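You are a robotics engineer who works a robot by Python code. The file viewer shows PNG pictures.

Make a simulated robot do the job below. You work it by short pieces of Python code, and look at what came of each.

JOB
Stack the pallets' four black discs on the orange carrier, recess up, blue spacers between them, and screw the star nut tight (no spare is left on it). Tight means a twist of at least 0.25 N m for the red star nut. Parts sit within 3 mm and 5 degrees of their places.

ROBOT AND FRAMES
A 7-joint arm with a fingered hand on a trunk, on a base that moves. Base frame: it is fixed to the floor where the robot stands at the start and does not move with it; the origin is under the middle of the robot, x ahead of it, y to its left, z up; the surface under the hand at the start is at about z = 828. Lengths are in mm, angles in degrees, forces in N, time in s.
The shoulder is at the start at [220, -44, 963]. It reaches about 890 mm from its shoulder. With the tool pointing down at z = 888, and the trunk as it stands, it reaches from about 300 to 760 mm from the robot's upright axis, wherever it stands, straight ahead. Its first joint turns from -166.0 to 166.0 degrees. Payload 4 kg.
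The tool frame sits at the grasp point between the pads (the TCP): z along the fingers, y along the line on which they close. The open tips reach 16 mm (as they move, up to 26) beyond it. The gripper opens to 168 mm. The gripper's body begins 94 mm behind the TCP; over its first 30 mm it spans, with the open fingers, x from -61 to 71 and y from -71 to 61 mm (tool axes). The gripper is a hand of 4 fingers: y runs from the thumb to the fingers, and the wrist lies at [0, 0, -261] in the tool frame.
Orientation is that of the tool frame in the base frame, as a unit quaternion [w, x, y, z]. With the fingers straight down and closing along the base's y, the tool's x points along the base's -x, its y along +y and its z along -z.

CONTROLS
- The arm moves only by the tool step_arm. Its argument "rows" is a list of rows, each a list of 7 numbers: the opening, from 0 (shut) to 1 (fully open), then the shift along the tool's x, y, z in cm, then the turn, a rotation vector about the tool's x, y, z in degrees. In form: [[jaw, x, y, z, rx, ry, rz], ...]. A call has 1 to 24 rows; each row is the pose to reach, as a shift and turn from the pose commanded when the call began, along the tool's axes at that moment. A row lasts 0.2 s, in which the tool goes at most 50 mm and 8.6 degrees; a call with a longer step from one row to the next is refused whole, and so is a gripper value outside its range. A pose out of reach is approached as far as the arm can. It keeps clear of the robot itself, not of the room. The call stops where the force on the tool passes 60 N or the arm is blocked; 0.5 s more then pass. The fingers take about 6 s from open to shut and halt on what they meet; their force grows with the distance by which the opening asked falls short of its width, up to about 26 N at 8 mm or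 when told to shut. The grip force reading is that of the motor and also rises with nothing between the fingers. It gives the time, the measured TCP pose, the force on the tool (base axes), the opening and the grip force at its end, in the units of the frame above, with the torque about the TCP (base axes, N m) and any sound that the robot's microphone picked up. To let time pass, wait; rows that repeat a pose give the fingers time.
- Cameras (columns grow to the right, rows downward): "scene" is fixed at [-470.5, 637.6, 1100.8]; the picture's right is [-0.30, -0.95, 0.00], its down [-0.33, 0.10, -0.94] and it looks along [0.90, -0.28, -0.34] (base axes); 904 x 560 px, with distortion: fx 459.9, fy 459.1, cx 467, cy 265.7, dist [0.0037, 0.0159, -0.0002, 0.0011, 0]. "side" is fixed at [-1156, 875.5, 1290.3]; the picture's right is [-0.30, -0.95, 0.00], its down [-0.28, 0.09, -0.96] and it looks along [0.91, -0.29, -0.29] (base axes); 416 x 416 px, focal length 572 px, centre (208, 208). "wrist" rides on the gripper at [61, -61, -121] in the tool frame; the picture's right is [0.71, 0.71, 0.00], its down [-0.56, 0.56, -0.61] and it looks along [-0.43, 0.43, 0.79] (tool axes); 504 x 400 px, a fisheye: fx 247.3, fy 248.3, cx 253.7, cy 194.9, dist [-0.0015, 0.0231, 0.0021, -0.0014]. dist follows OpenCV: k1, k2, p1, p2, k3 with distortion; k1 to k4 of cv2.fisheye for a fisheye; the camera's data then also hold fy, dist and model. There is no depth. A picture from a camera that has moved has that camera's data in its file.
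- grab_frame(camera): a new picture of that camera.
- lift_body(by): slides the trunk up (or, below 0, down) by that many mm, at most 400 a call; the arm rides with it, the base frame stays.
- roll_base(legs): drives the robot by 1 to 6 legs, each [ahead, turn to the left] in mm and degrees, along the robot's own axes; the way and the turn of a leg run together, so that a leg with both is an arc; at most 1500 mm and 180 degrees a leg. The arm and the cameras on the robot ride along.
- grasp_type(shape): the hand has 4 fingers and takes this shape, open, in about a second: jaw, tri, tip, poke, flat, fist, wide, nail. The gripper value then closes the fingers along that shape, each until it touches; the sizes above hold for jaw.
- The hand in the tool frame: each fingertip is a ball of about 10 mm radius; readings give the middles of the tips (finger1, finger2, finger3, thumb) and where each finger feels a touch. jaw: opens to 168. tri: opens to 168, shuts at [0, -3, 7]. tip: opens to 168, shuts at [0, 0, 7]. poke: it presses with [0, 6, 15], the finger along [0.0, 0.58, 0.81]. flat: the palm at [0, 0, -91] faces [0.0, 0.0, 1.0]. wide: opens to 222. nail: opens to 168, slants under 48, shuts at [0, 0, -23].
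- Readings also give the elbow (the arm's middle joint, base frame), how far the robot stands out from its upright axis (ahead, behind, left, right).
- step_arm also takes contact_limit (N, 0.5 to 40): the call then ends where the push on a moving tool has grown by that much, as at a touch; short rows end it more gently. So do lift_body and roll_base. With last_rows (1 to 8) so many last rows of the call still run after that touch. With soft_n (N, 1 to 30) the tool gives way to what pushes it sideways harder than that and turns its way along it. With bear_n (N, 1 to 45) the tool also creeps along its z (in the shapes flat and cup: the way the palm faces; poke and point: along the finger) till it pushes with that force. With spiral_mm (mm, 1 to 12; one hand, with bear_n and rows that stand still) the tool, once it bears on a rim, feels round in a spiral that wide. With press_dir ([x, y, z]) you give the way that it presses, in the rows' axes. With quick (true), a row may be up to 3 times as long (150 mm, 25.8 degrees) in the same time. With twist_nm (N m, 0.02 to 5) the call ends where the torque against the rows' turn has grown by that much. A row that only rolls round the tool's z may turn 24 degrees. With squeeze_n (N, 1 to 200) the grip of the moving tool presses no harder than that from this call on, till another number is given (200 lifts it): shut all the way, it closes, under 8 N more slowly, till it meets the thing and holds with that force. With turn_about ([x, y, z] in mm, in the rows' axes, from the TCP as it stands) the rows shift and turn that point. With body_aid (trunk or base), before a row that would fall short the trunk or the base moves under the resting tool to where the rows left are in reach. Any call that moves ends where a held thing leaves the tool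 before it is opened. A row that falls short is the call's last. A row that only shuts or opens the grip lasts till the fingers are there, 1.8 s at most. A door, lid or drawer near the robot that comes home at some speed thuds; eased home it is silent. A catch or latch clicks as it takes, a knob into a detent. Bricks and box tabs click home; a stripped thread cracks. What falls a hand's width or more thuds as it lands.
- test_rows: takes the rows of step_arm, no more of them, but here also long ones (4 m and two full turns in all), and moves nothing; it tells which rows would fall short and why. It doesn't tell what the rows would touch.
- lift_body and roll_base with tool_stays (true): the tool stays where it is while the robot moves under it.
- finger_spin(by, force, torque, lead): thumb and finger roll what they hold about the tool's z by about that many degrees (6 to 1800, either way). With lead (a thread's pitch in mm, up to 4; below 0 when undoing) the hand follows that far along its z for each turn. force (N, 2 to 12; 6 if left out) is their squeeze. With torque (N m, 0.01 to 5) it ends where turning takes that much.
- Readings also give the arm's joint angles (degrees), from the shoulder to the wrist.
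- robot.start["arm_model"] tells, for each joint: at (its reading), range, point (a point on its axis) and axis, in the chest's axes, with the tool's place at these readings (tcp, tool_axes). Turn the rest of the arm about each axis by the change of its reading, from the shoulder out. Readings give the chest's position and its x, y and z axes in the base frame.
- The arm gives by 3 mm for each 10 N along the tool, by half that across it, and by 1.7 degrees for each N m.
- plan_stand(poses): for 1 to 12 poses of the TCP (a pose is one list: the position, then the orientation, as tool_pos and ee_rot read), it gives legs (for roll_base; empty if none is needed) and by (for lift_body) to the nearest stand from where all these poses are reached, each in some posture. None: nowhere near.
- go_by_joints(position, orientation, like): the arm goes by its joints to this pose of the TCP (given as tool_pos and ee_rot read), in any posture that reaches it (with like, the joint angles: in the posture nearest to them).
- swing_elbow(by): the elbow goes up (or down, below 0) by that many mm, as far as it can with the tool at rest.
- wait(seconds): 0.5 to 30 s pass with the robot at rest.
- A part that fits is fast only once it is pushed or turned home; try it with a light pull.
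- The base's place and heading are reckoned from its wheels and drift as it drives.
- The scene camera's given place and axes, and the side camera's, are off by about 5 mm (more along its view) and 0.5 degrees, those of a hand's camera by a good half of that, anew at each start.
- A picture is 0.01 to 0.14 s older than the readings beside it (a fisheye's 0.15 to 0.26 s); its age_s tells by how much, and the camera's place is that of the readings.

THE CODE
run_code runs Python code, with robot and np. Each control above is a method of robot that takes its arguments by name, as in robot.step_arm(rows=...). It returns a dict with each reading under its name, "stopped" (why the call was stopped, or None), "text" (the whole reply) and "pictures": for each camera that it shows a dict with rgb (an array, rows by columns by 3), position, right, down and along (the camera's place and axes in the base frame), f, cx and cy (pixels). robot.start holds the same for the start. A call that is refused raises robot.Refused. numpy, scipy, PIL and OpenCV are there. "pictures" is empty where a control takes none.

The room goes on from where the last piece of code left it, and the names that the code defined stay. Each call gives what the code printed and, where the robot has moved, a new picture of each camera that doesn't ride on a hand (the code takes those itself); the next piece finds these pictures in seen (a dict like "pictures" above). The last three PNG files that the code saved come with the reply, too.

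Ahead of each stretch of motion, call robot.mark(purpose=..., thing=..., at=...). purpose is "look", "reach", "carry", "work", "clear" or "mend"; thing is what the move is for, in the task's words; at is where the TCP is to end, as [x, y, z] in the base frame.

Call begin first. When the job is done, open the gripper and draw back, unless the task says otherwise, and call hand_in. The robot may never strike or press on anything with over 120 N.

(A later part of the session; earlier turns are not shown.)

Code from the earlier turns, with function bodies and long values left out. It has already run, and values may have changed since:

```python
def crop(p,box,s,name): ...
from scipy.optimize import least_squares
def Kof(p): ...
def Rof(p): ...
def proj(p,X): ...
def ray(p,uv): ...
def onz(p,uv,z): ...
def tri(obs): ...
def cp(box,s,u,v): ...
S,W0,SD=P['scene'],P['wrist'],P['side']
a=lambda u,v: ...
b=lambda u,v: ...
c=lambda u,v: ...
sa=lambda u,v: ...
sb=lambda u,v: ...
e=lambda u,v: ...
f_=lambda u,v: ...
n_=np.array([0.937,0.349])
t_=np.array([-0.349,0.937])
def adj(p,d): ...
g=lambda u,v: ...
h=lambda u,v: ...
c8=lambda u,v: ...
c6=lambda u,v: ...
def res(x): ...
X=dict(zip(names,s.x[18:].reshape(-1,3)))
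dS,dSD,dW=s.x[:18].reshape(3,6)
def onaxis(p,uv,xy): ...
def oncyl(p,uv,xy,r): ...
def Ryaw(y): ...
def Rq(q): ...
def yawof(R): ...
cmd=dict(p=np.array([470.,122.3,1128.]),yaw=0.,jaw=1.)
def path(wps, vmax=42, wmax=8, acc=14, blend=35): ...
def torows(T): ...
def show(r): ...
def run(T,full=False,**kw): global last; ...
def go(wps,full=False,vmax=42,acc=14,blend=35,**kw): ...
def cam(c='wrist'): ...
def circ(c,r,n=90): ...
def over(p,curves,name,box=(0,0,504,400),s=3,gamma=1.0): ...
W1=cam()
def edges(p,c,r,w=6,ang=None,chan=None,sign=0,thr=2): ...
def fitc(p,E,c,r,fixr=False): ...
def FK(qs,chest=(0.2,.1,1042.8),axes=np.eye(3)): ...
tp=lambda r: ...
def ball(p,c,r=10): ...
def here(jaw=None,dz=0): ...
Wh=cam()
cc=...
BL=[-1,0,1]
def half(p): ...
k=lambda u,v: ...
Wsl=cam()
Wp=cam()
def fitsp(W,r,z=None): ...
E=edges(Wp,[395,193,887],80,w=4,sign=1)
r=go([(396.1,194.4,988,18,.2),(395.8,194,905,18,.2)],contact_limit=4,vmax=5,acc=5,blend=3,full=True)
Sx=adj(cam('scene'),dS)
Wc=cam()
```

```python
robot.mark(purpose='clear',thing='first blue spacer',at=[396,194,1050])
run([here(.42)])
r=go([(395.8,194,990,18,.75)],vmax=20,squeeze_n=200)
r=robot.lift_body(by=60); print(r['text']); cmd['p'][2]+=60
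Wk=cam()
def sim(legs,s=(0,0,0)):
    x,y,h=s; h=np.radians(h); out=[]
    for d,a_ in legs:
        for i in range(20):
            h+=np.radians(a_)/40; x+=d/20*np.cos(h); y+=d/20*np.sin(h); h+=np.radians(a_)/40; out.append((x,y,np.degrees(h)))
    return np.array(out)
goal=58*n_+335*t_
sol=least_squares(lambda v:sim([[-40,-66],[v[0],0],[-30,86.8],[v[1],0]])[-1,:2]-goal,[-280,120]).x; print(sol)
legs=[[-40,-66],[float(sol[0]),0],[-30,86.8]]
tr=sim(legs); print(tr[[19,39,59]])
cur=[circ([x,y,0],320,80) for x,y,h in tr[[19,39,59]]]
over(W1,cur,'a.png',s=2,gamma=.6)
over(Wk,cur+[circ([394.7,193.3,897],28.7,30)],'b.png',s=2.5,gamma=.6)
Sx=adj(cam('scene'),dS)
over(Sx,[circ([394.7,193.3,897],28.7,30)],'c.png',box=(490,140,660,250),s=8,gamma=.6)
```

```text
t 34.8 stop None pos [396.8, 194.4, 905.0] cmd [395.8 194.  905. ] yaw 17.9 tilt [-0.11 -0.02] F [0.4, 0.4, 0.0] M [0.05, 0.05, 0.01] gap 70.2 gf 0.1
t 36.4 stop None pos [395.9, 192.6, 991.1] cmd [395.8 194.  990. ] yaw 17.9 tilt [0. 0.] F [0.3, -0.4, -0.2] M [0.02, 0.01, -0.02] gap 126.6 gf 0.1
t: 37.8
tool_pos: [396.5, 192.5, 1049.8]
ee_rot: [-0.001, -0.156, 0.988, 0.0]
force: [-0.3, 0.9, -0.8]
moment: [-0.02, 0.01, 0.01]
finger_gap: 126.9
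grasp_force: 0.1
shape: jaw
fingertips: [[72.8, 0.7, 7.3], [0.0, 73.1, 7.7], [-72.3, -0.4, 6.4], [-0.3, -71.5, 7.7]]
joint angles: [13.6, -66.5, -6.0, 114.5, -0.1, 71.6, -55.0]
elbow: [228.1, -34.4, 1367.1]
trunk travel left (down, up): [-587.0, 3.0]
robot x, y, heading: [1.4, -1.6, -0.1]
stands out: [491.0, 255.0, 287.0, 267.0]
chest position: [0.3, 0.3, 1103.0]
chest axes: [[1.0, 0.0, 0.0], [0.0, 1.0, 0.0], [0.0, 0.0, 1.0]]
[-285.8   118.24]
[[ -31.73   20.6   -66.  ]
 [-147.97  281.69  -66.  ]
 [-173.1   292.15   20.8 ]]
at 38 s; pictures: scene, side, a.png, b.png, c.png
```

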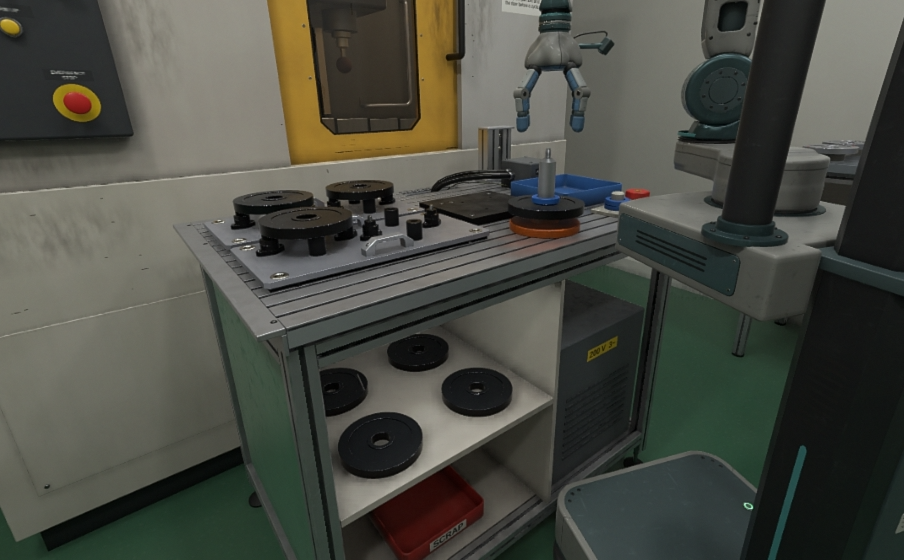

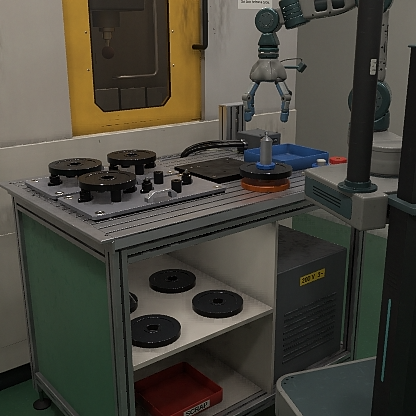

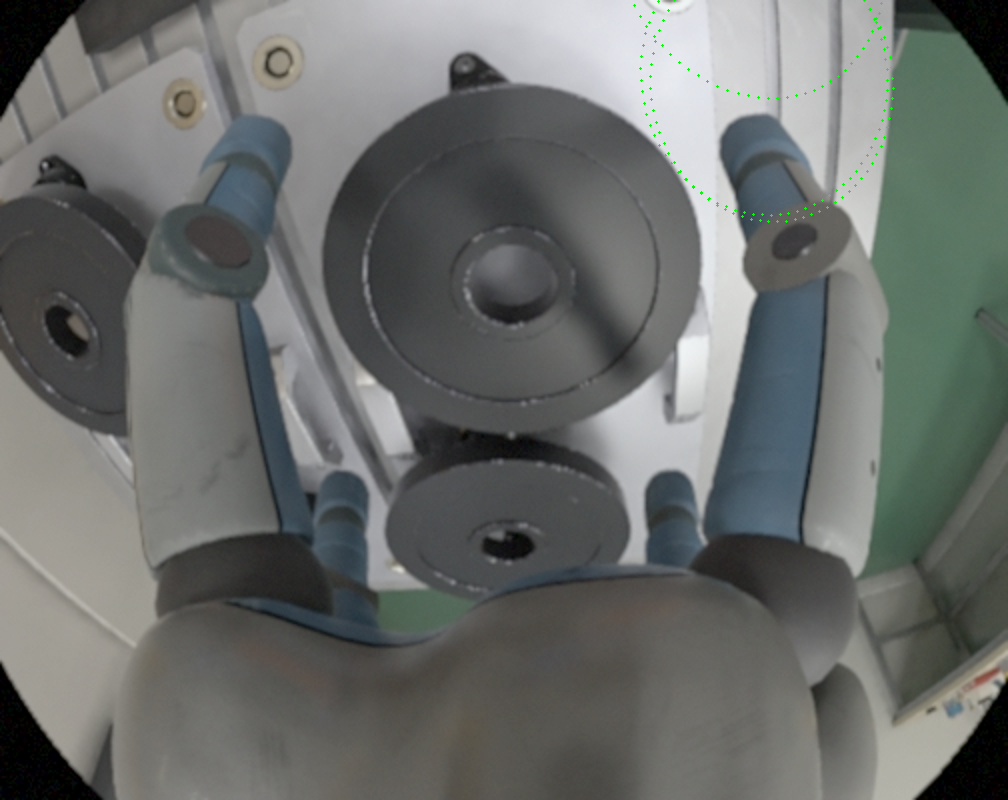

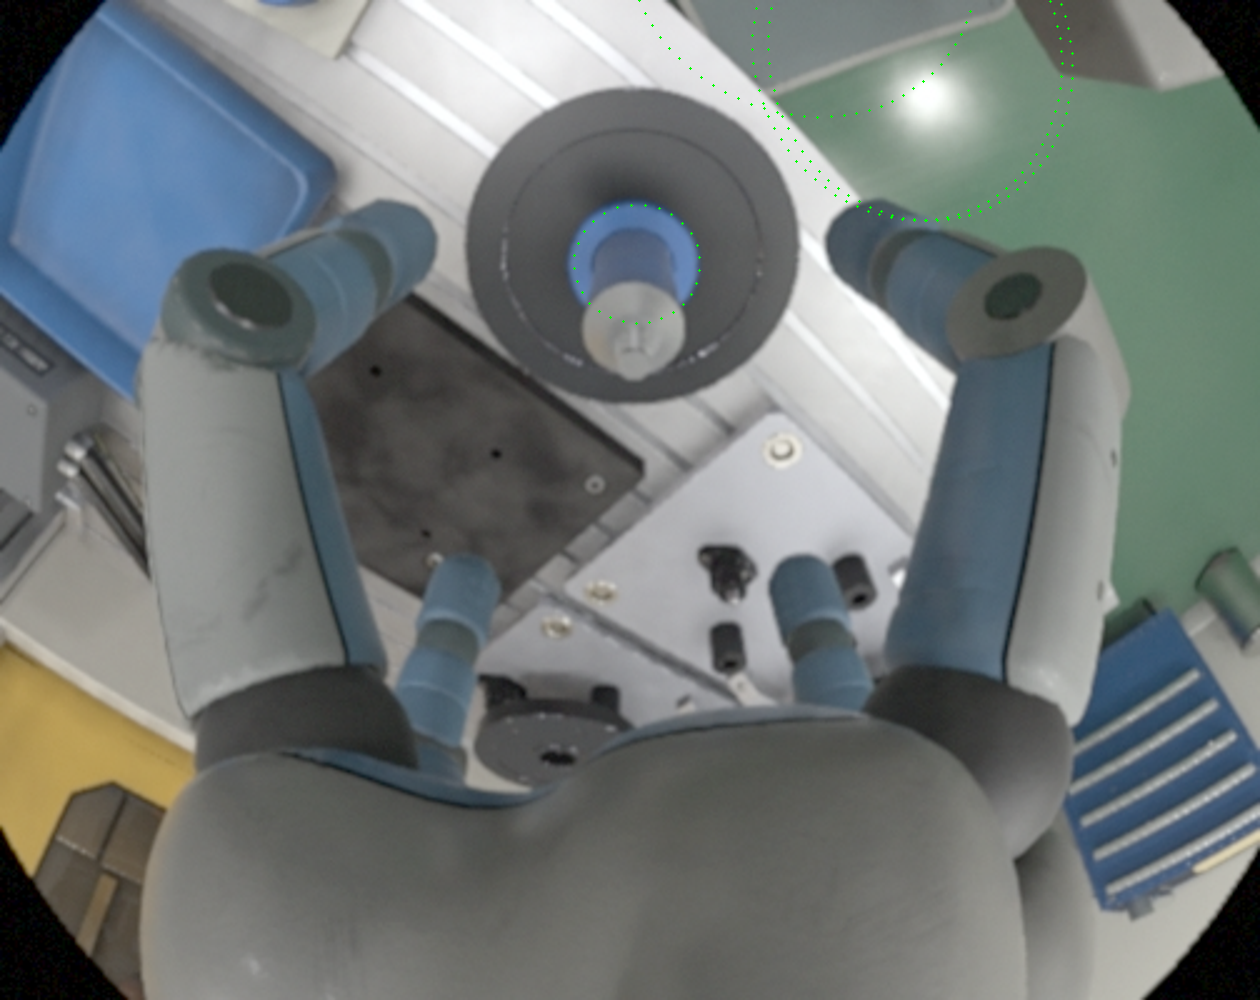

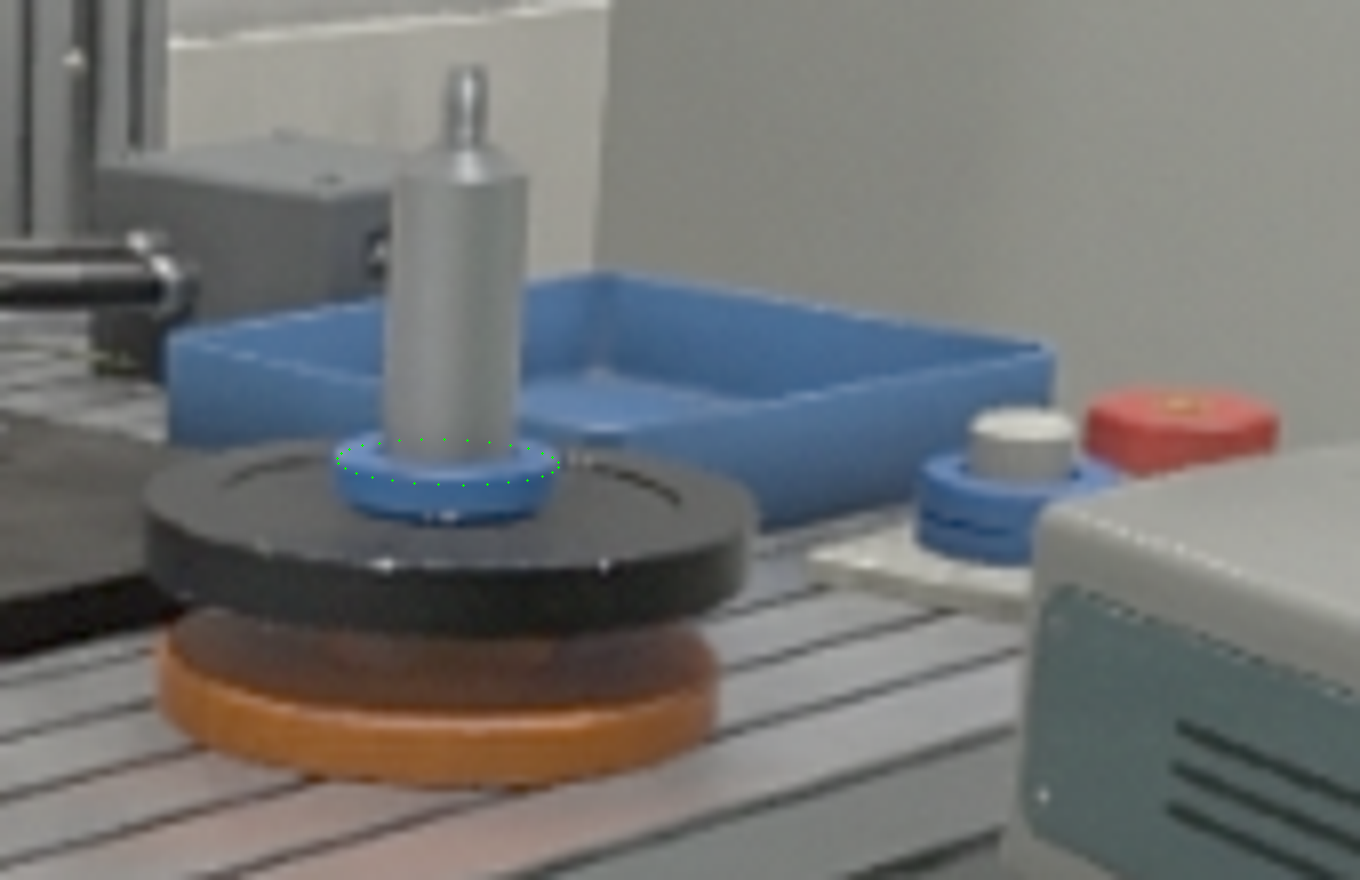

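```python
robot.mark(purpose='reach',thing='second black disc',at=[382,673,900])
r=robot.roll_base(legs=legs); print(r['text'])
Wb=cam()
edge=np.array([np.r_[(333.5-0.0068*t)*n_+t*t_,828] for t in np.arange(-370,661,10)])
over(Wb,[edge,circ([382.5,672.5,899.5],80),circ([658,554,899.5],80),circ([580,739,899.5],80),circ(X['bFL'],10,20)],'a.png',gamma=.6)
```

```text
t: 46.2
tool_pos: [132.8, 601.9, 1049.5]
ee_rot: [-0.001, -0.32, 0.947, 0.001]
force: [-0.5, 0.9, -0.9]
moment: [0.0, 0.0, -0.01]
finger_gap: 126.9
grasp_force: 0.1
shape: jaw
fingertips: [[72.8, 0.7, 7.3], [0.0, 73.1, 7.7], [-72.3, -0.4, 6.4], [-0.3, -71.5, 7.7]]
joint angles: [13.5, -66.5, -6.0, 114.4, -0.1, 71.7, -55.0]
elbow: [45.8, 333.3, 1366.9]
trunk travel left (down, up): [-587.0, 3.0]
robot x, y, heading: [-180.3, 288.4, 19.6]
stands out: [491.0, 255.0, 287.0, 267.0]
chest position: [-178.5, 290.8, 1102.1]
chest axes: [[0.9439, 0.3303, -0.0001], [-0.3303, 0.9439, 0.0], [0.0001, 0.0, 1.0]]
at 46 s; pictures: scene, side, a.png
```

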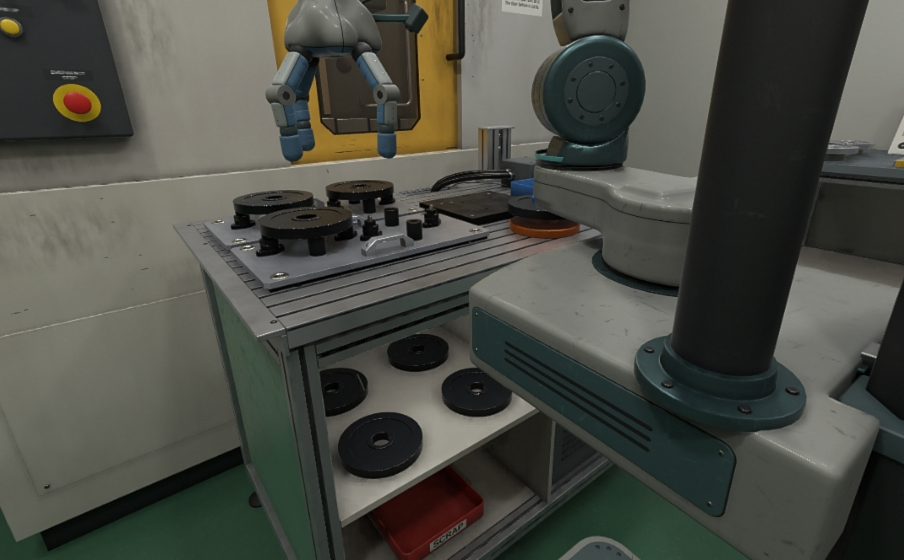

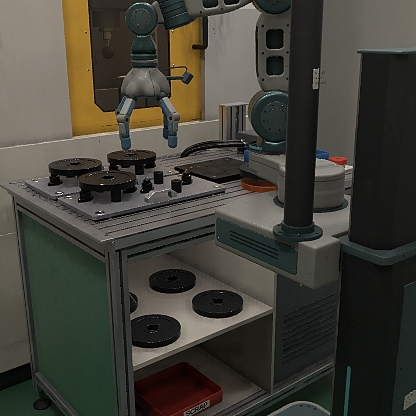

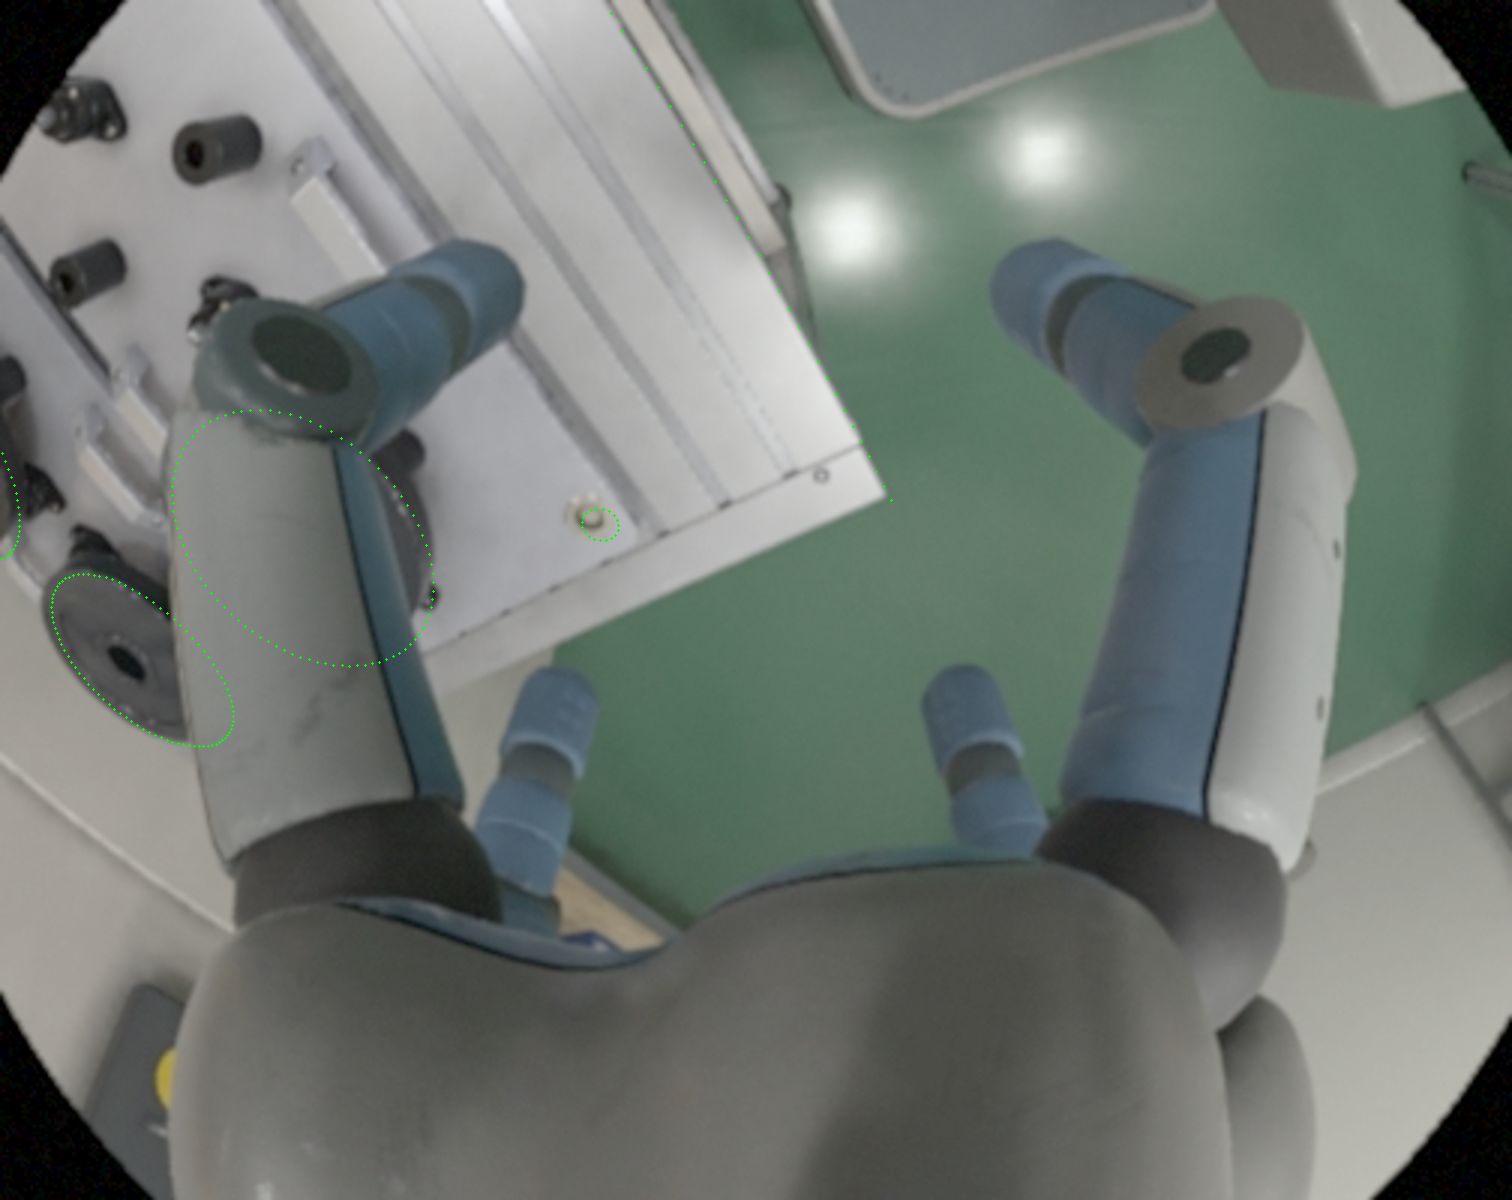

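```python
NT=np.array([n_,t_]).T
Wx=half(Wb)
print('table edge',onz(Wx,[c(622,32),c(750,243),c(886,495)],828)[:,:2]@NT)
print('base top front',onz(Wx,[c(812,2),c(840,55),c(866,97)],257)[:,:2]@NT)
for z in (30,60,100): print('base low',z,onz(Wx,[c(803,2),c(848,92)],z)[:,:2]@NT)
for z in (60,90,120): print('rail',z,onz(Wx,[c(668,2),c(778,188)],z)[:,:2]@NT)
print('foot',onz(Wx,[c(791,198)],10)[:2]@NT)
print('bFL',onz(Wx,c(590,517),845),'C',onz(Wx,c(126,663),899.5),onz(Wx,c(126,663),899.5)[:2]@NT)
print(np.array(r['chest position'][:2])@NT, np.array(r['robot x, y, heading'][:2])@NT)
over(Wb,[],'a.png',box=(190,0,330,130),s=8,gamma=.7)
```

```text
table edge [[331.3  390.95]
 [330.8  503.28]
 [330.56 655.9 ]]
base top front [[192.61 376.87]
 [193.36 446.95]
 [189.05 504.79]]
base low 30 [[178.71 354.61]
 [183.2  502.12]]
base low 60 [[181.73 356.96]
 [186.1  500.59]]
base low 100 [[185.75 360.09]
 [189.97 498.55]]
rail 60 [[341.05 268.01]
 [339.46 582.3 ]]
rail 90 [[339.76 272.77]
 [338.22 578.56]]
rail 120 [[338.47 277.52]
 [336.97 574.81]]
foot [331.53 611.55]
bFL [237.5  711.31 845.  ] C [588.59 733.45 899.5 ] [807.49 481.82]
[-65.77 334.78] [-68.29 333.16]
at 46 s; pictures: a.png
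```

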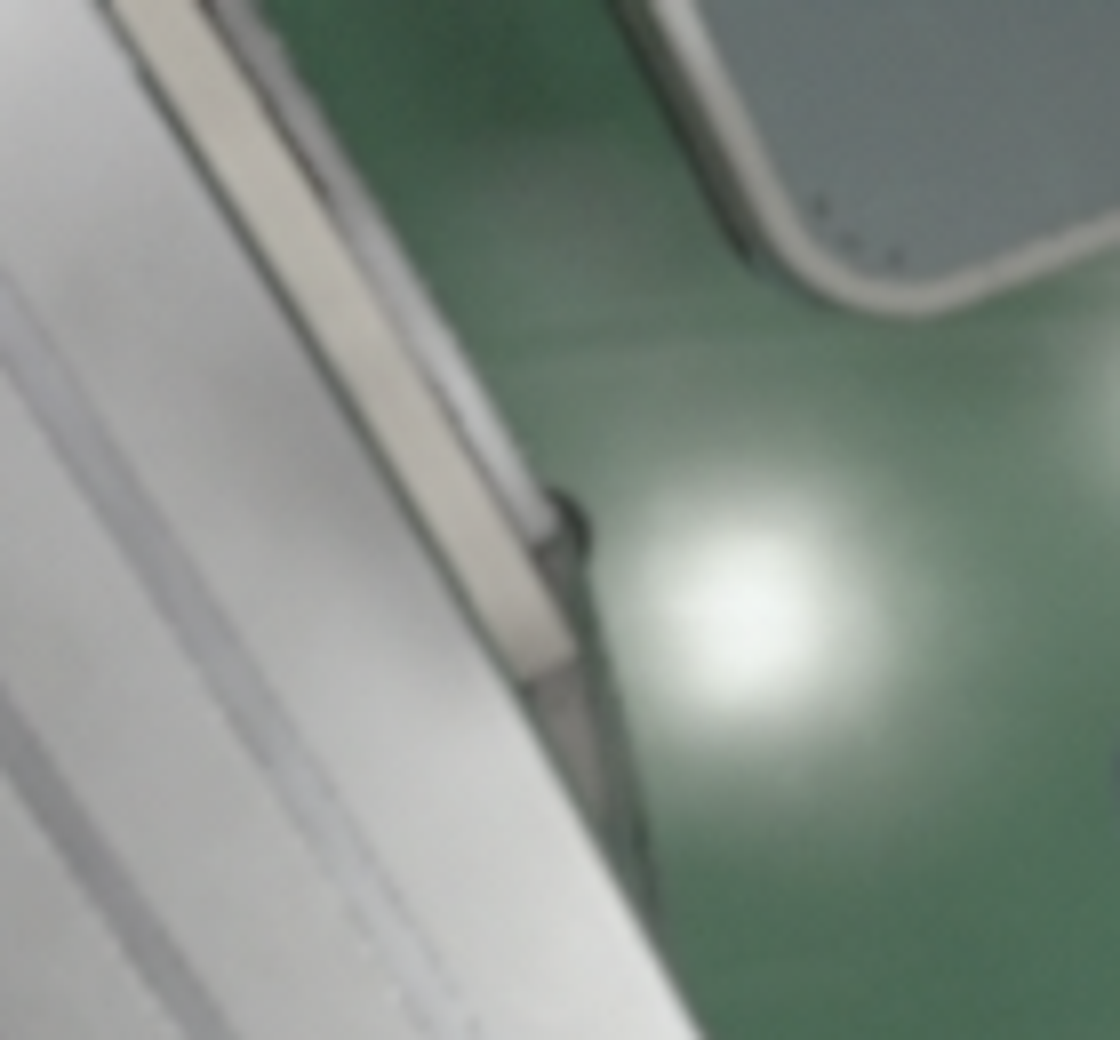

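```python
r=robot.roll_base(legs=[[126,1.0]]); print(r['text'])
Wb2=cam()
fk=FK(r['joint angles'],r['chest position'],r['chest axes'])
cmd.update(p=(np.array(r['tool_pos'])+fk[0])/2,yaw=yawof(Rq(r['ee_rot']))); print(cmd,fk[0])
print('bFL etc'); over(Wb2,[edge,circ([386,668,899.5],80),circ([588,733,899.5],80)],'a.png',gamma=.6,s=2)
for nm,tg in dict(A=(386,668,900,56),C=(588,733,899,56),Chi=(585,730,935,56),D=(662,548,899,56),Dhi=(662,548,935,56),sp=(467,-41,865,-25),nut=(506,-127,868,-25),nuthi=(506,-127,915,-25),car=(396,188,915,18)).items():
    print(nm,robot.test_rows(rows=torows([list(tg)+[1]]))['text'].split('\n')[0])
```

```text
t: 47.8
tool_pos: [247.6, 651.1, 1050.3]
ee_rot: [-0.002, -0.328, 0.945, 0.0]
force: [1.0, -0.1, 0.2]
moment: [0.04, 0.03, 0.01]
finger_gap: 126.9
grasp_force: 0.1
shape: jaw
fingertips: [[72.8, 0.7, 7.3], [0.0, 73.1, 7.7], [-72.3, -0.4, 6.4], [-0.3, -71.5, 7.7]]
joint angles: [13.6, -66.4, -6.0, 114.4, -0.2, 71.6, -55.0]
elbow: [166.2, 379.8, 1366.1]
trunk travel left (down, up): [-587.0, 3.0]
robot x, y, heading: [-59.3, 331.3, 20.5]
stands out: [491.0, 257.0, 288.0, 267.0]
chest position: [-58.3, 332.8, 1103.7]
chest axes: [[0.938, 0.3466, -0.0003], [-0.3466, 0.938, -0.0001], [0.0003, 0.0002, 1.0]]
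{'p': array([ 247.36,  651.47, 1050.76]), 'yaw': np.float64(38.2828894835541), 'jaw': np.float64(0.75)} [ 247.13  651.84 1051.21]
bFL etc
A every row is in reach
C every row is in reach
Chi every row is in reach
D every row is in reach
Dhi every row is in reach
sp every row is in reach
nut every row is in reach
nuthi every row is in reach
car every row is in reach
at 48 s; pictures: scene, side, a.png
```

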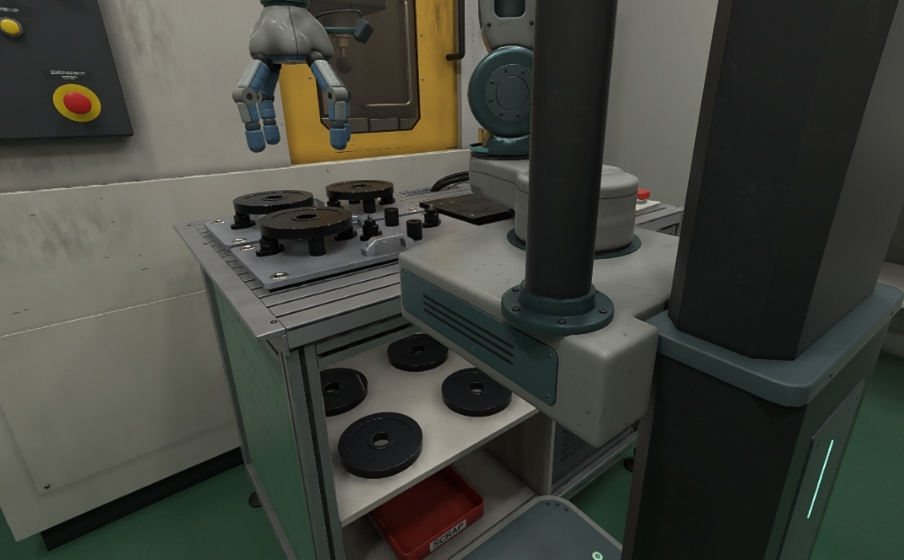

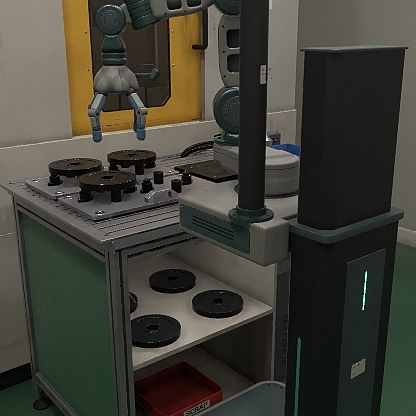

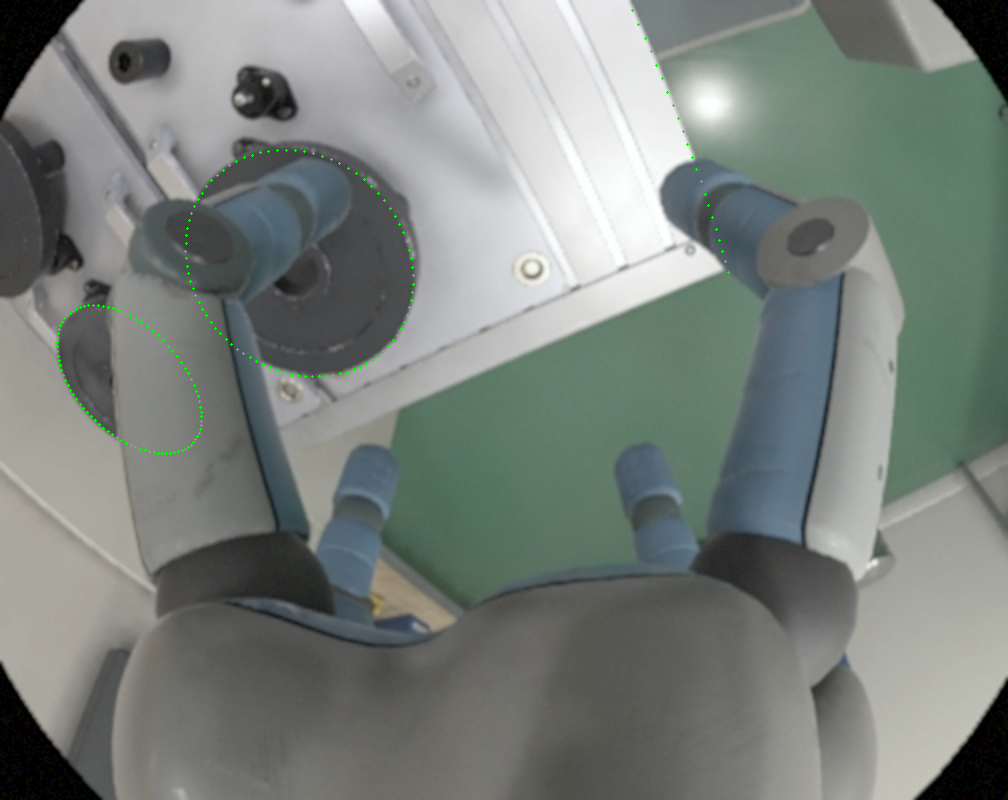

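```python
r=go([(380,667,975,54,1),(385.5,667.5,928,56,1)],blend=40)
CAMOFF=np.array([61.,-60.8,-120.8])
CR=Rof(W0)@Rq(robot.start['ee_rot'])
def tcpof(W):
    R=Rof(W).T@CR; return W['position']-R@CAMOFF
def fitdisc(W,c0,w=7,show_=None):
    Wx=half(W); c0=np.array(c0,float)
    for ww in (w,3):
        E=edges(Wx,c0,80,w=ww,sign=1); c0,ni,nt=fitc(Wx,E,c0,80,True)
    if show_: over(Wx,[circ(c0,80),circ(c0,18,30)],show_,gamma=.6,s=2.5)
    print('disc',c0,ni,nt,'rel tcp',c0-tcpof(W)); return c0
def poses(W,r): print('tcp cam',tcpof(W),'read',r['tool_pos'],'fk',FK(r['joint angles'],r['chest position'],r['chest axes'])[0],'cmd',cmd['p'])
fitdisc(Wh,[415,496,899])
WA=cam(); cA=fitdisc(WA,[385.5,667.5,899.5],show_='a.png'); poses(WA,r)
```

```text
t 49.8 stop None pos [383.7, 665.6, 927.0] cmd [385.5 667.5 928. ] yaw 55.9 tilt [-0.2  -0.11] F [0.3, -1.3, 0.6] M [0.0, 0.0, 0.01] gap 168.1 gf 0.0
disc [415.12 495.8  899.17] 43 85 rel tcp [ 1.15  1.17 -2.21]
disc [382.7  665.89 899.27] 111 119 rel tcp [  1.08  -0.22 -27.44]
tcp cam [381.63 666.11 926.71] read [383.7, 665.6, 927.0] fk [382.59 666.14 927.84] cmd [385.5 667.5 928. ]
at 50 s; pictures: scene, side, a.png
```

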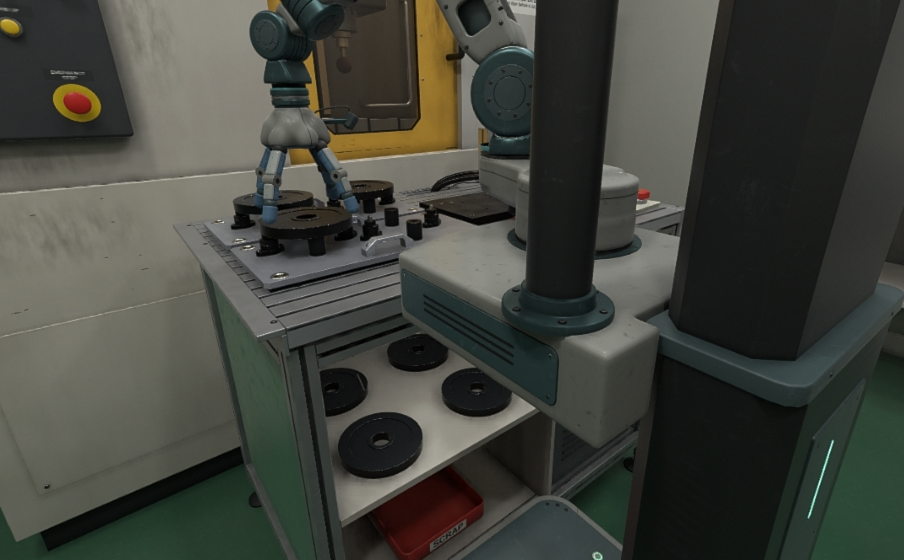

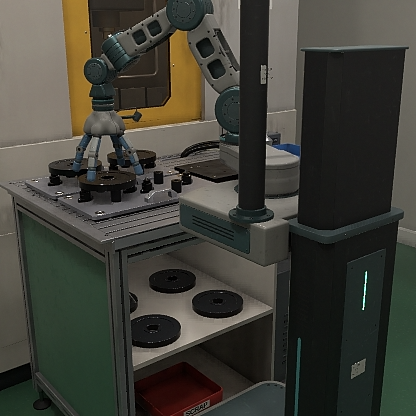

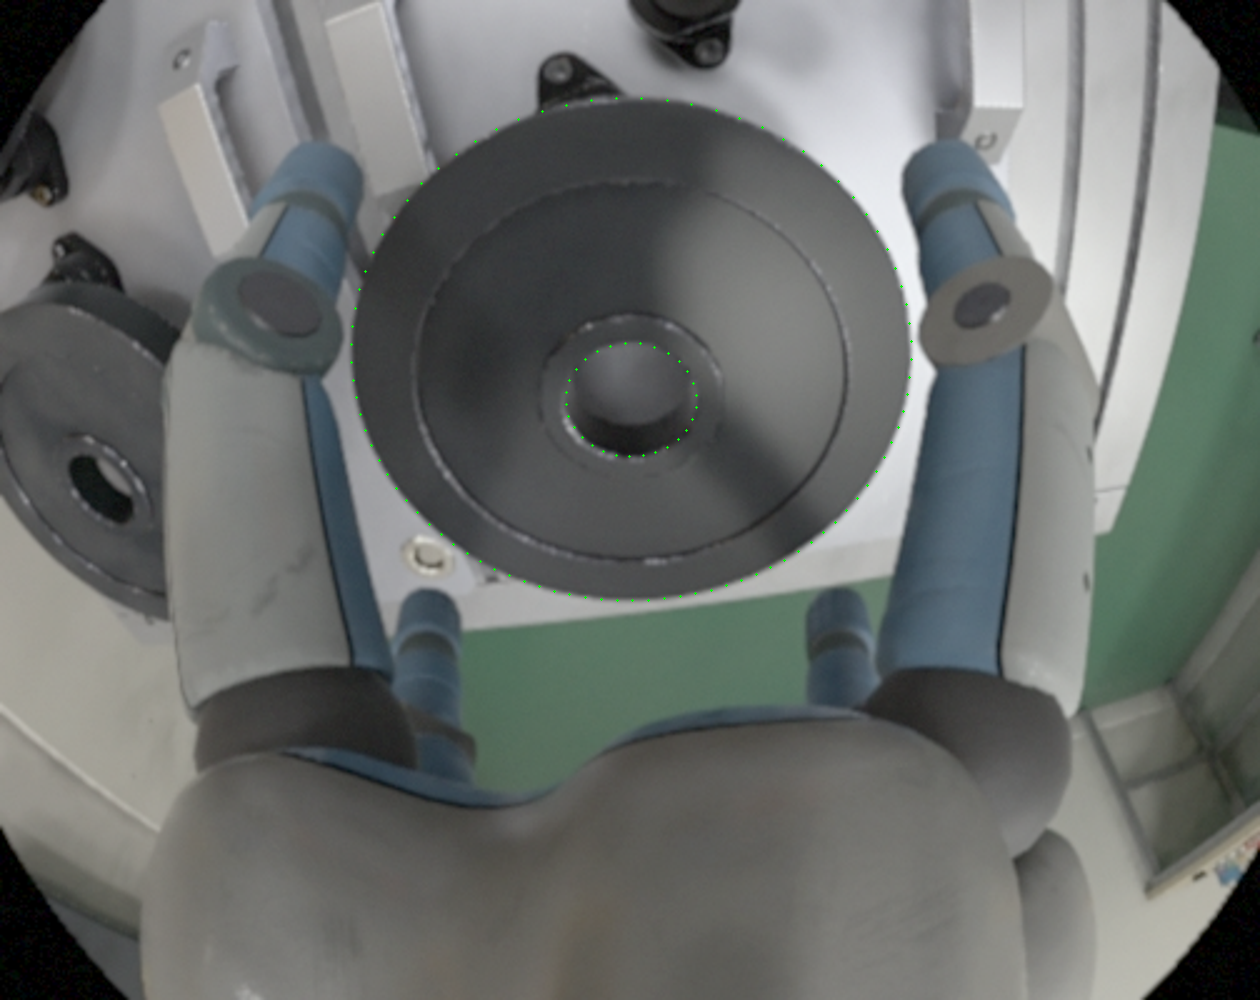

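```python
CAMOFF=np.array([61.6,-59.5,-120.4])
cmd['p']=np.array([383.2,665.9,927.8])
def held(r,lo,hi,gf): return (not r['stopped']) and lo<r['finger_gap']<hi and r['grasp_force']>gf and sum(t is not None for t in r.get('touch',[]))>=4
r=go([(382.9,665.9,900.5,56,1)],contact_limit=6)
assert not r['stopped']
r=run([here(0.8)],squeeze_n=200); print(r.get('touch'))
assert held(r,152,158,20)
stud=np.array([395.5,187.,998])
robot.mark(purpose='carry',thing='second black disc',at=[395.5,187,915])
r=go([here(dz=75),(400,430,1045,30,.8),(stud[0],stud[1],1050,-5,.8),(stud[0],stud[1],1021,-6,.8)],blend=45,acc=10,full=True)
Wc=cam(); cc=fitdisc(Wc,tcpof(Wc)-[0,0,1],w=4); poses(Wc,r)
over(half(Wc),[circ(stud,5,20),circ(cc,18,40)],'a.png',box=(205,135,305,225),gamma=.6,s=10)
```

```text
t 51.4 stop None pos [384.0, 665.9, 898.6] cmd [382.9 665.9 900.5] yaw 56.2 tilt [-0.1  -0.05] F [0.9, 0.1, 0.1] M [0.02, -0.01, -0.02] gap 168.1 gf 0.1
t 52.4 stop None pos [383.9, 665.8, 899.8] cmd [382.9 665.9 900.5] yaw 56.3 tilt [-0.31  0.09] F [0.6, 0.0, 2.7] M [-0.01, 0.06, 0.0] gap 161.0 gf 26.0
[[80.1, -0.5, 0.6], [-0.1, 80.0, 0.9], [-80.4, 0.4, -0.6], [0.5, -78.5, 0.4]]
Traceback (most recent call last):
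  File "code26", line 8, in <module>
    assert held(r,152,158,20)
           ~~~~^^^^^^^^^^^^^^
AssertionError
at 52 s; pictures: scene, side
```

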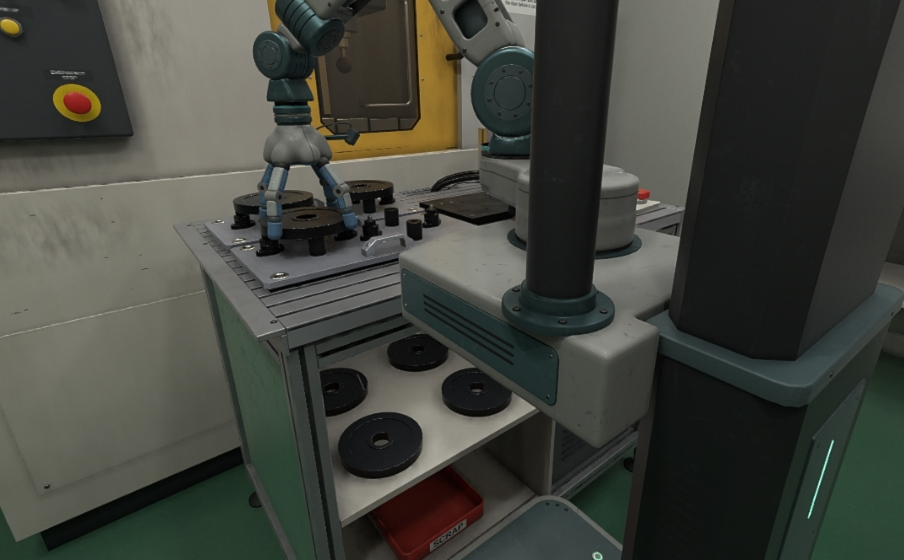

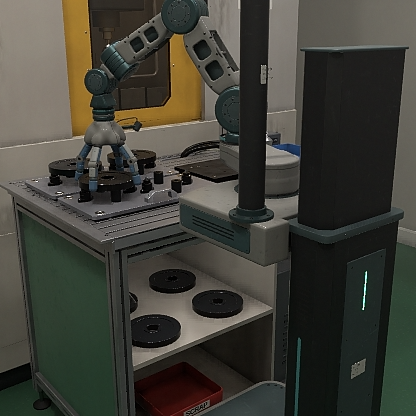

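```python
print(r['fingertips'])
Wg=cam(); c0=fitdisc(Wg,tcpof(Wg),w=4)-tcpof(Wg)
stud=np.array([395.5,187.,998])
robot.mark(purpose='carry',thing='second black disc',at=[395.5,187,915])
r=go([here(dz=25)],acc=7)
Wg=cam(); c1=fitdisc(Wg,tcpof(Wg),w=4)-tcpof(Wg)
Sx=adj(cam('scene'),dS); over(Sx,[],'b.png',box=(230,110,390,270),s=6,gamma=.6)
assert held(r,152,163,20) and abs(c1[2]-c0[2])<2 and r['force'][2]<-7
r=go([here(dz=40),(400,430,1045,30,.8),(stud[0],stud[1],1050,-5,.8),(stud[0],stud[1],1021,-6,.8)],blend=45,acc=10,full=True)
Wc=cam(); cc=fitdisc(Wc,tcpof(Wc)-[0,0,1],w=4); poses(Wc,r)
over(half(Wc),[circ(stud,5,20),circ(cc,18,40)],'a.png',box=(205,135,305,225),gamma=.6,s=10)
```

```text
[[86.9, -0.4, 8.5], [-0.5, 87.7, 8.6], [-87.7, 0.6, 7.4], [-0.1, -86.8, 8.4]]
disc [383.41 665.93 900.21] 67 98 rel tcp [-1.11  0.04  0.  ]
t 53.5 stop None pos [385.5, 667.1, 924.7] cmd [382.9 665.9 925.5] yaw 56.2 tilt [-0.2  -0.11] F [0.8, 0.1, -8.4] M [0.03, 0.01, -0.04] gap 160.9 gf 26.1
disc [385.09 666.23 924.  ] 67 99 rel tcp [-0.89  0.08 -0.77]
t: 57.4
tool_pos: [397.8, 187.3, 1021.1]
ee_rot: [-0.003, 0.049, 0.999, -0.001]
force: [-0.3, -1.2, -8.1]
moment: [-0.02, 0.02, -0.01]
finger_gap: 162.1
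grasp_force: 26.0
shape: jaw
fingertips: [[86.9, -0.4, 8.5], [-0.5, 87.7, 8.6], [-87.7, 0.6, 7.4], [0.2, -86.3, 7.6]]
touch: [[79.4, 0.0, 1.7], [0.2, 80.2, 1.6], [-79.8, -0.1, 0.6], [0.2, -78.8, 0.8]]
joint angles: [65.0, -35.1, -5.5, 119.9, 0.5, 65.9, -94.4]
elbow: [130.5, 233.3, 1369.6]
joints allow a turn about the tool's z of: [290.0, -80.0]
trunk travel left (down, up): [-587.0, 3.0]
robot x, y, heading: [-59.5, 331.2, 20.5]
stands out: [470.0, 257.0, 267.0, 386.0]
chest position: [-56.3, 332.3, 1102.7]
chest axes: [[0.938, 0.3466, -0.0004], [-0.3466, 0.938, 0.0004], [0.0005, -0.0002, 1.0]]
disc [ 396.65  186.93 1020.47] 37 81 rel tcp [-0.48  0.81 -1.09]
tcp cam [ 397.14  186.12 1021.56] read [397.8, 187.3, 1021.1] fk [ 398.64  187.09 1020.67] cmd [ 395.5  187.  1021. ]
at 57 s; pictures: scene, side, b.png, a.png
```

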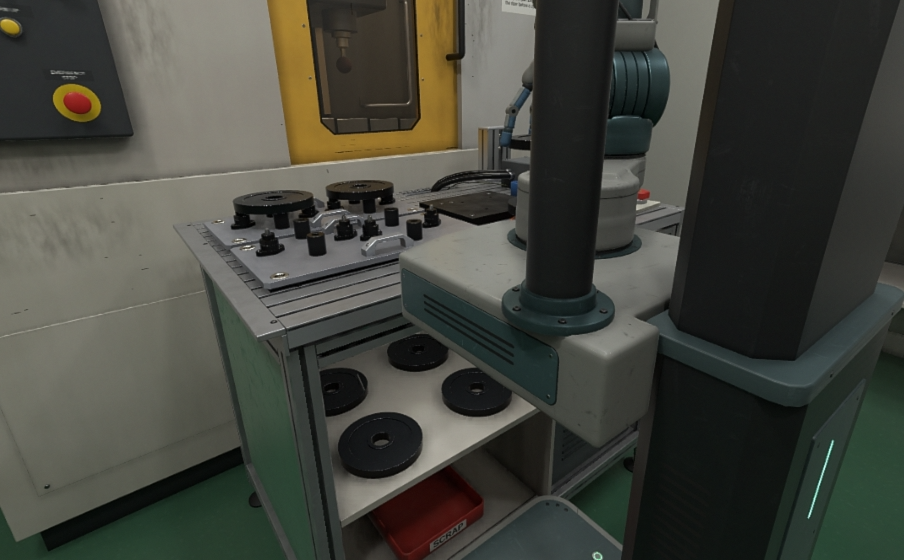

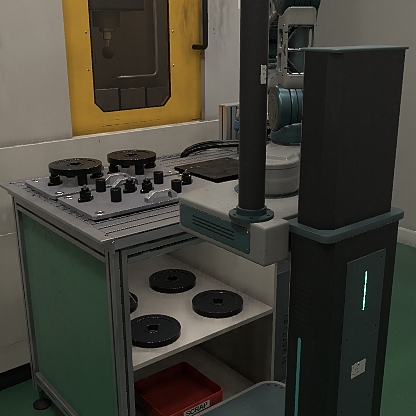

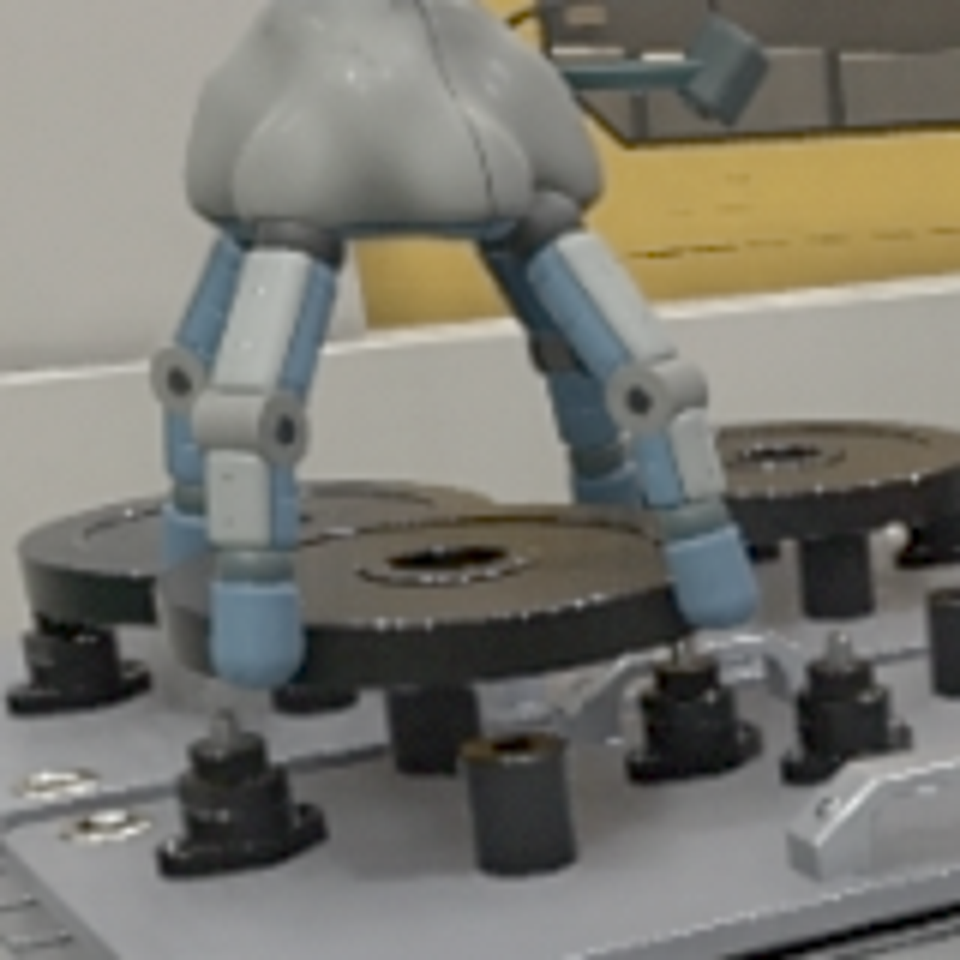

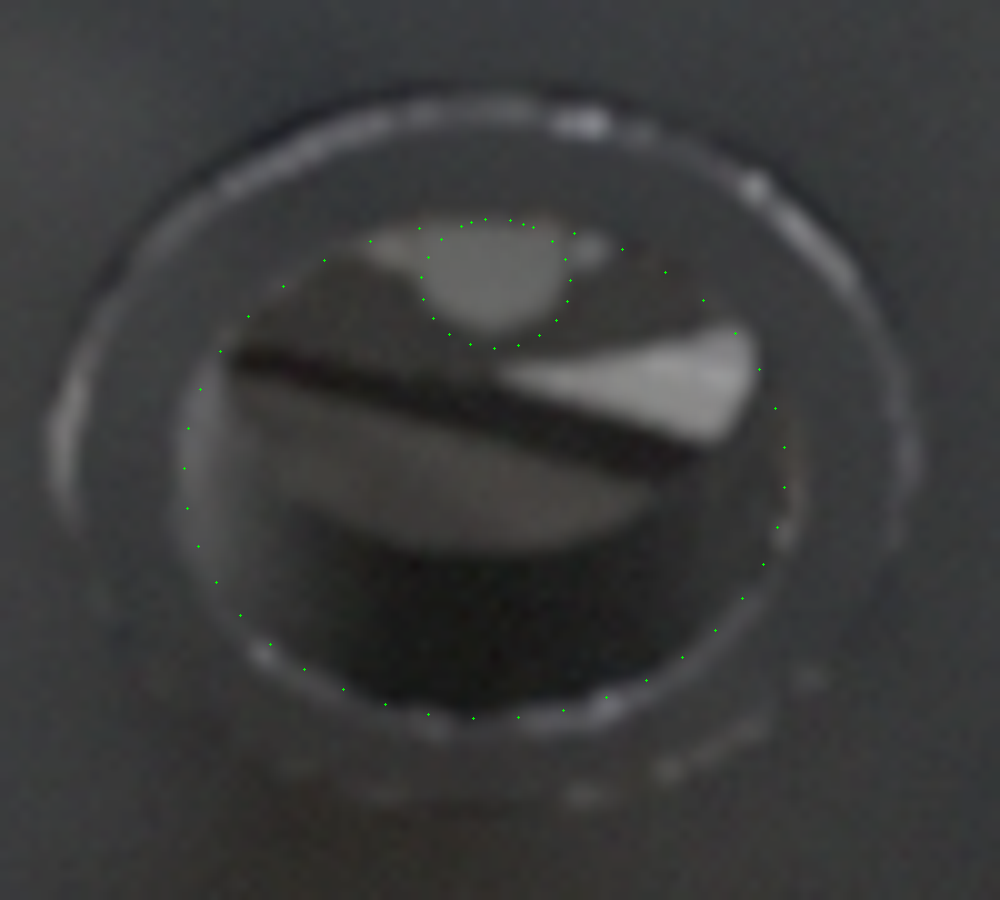

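```python
stud=onz(half(Wc),cp((205,135),10,494,267),998); d=stud[:2]-cc[:2]; print(stud,d)
xy=cmd['p'][:2]+d
go([(*xy,998,-6,.8)])
T=np.r_[path([(*xy,921,-6,.8)],vmax=5,acc=50),[(*xy,z,-6,.8) for z in (918,916,914.5,913,911.5,910)]]
r=run(T,contact_limit=8,full=True)
Wc=cam(); cc=fitdisc(Wc,tcpof(Wc)-[0,0,1],w=4,show_='a.png'); poses(Wc,r)
```

```text
[394.53 186.07 998.  ] [-2.12 -0.86]
t 58.6 stop None pos [396.2, 186.7, 996.3] cmd [393.38 186.14 998.  ] yaw -6.1 tilt [-0.24 -0.22] F [0.3, -0.1, -9.5] M [0.01, -0.04, 0.03] gap 162.1 gf 26.5
t: 62.9
tool_pos: [395.0, 185.7, 918.9]
ee_rot: [-0.003, 0.053, 0.999, 0.0]
force: [-2.6, -2.3, -5.4]
moment: [0.08, 0.0, 0.01]
finger_gap: 162.2
grasp_force: 25.8
shape: jaw
fingertips: [[86.9, -0.4, 8.5], [-0.5, 87.7, 8.6], [-87.2, 0.1, 8.1], [-0.3, -87.3, 8.0]]
touch: [[79.8, -0.3, 2.0], [-0.5, 80.6, 2.2], [-80.4, 0.5, 1.3], [0.3, -79.2, 0.1]]
joint angles: [65.1, -34.8, 5.3, 130.7, 0.1, 44.2, -93.9]
elbow: [172.6, 228.7, 1360.6]
joints allow a turn about the tool's z of: [290.0, -80.0]
trunk travel left (down, up): [-587.0, 3.0]
robot x, y, heading: [-59.5, 331.2, 20.5]
stands out: [467.0, 257.0, 267.0, 386.0]
chest position: [-56.6, 332.1, 1102.7]
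chest axes: [[0.938, 0.3466, 0.0], [-0.3466, 0.938, 0.0004], [0.0001, -0.0004, 1.0]]
stopped in row 19: the force on the tool changed by as much as was asked; the commanded pose now lies on the row's line, as far along as the tool got
disc [393.33 184.85 917.94] 28 82 rel tcp [-0.51 -0.   -0.81]
tcp cam [393.84 184.86 918.75] read [395.0, 185.7, 918.9] fk [397.   186.07 918.66] cmd [395.  185.7 918.9]
at 63 s; pictures: scene, side, a.png
```

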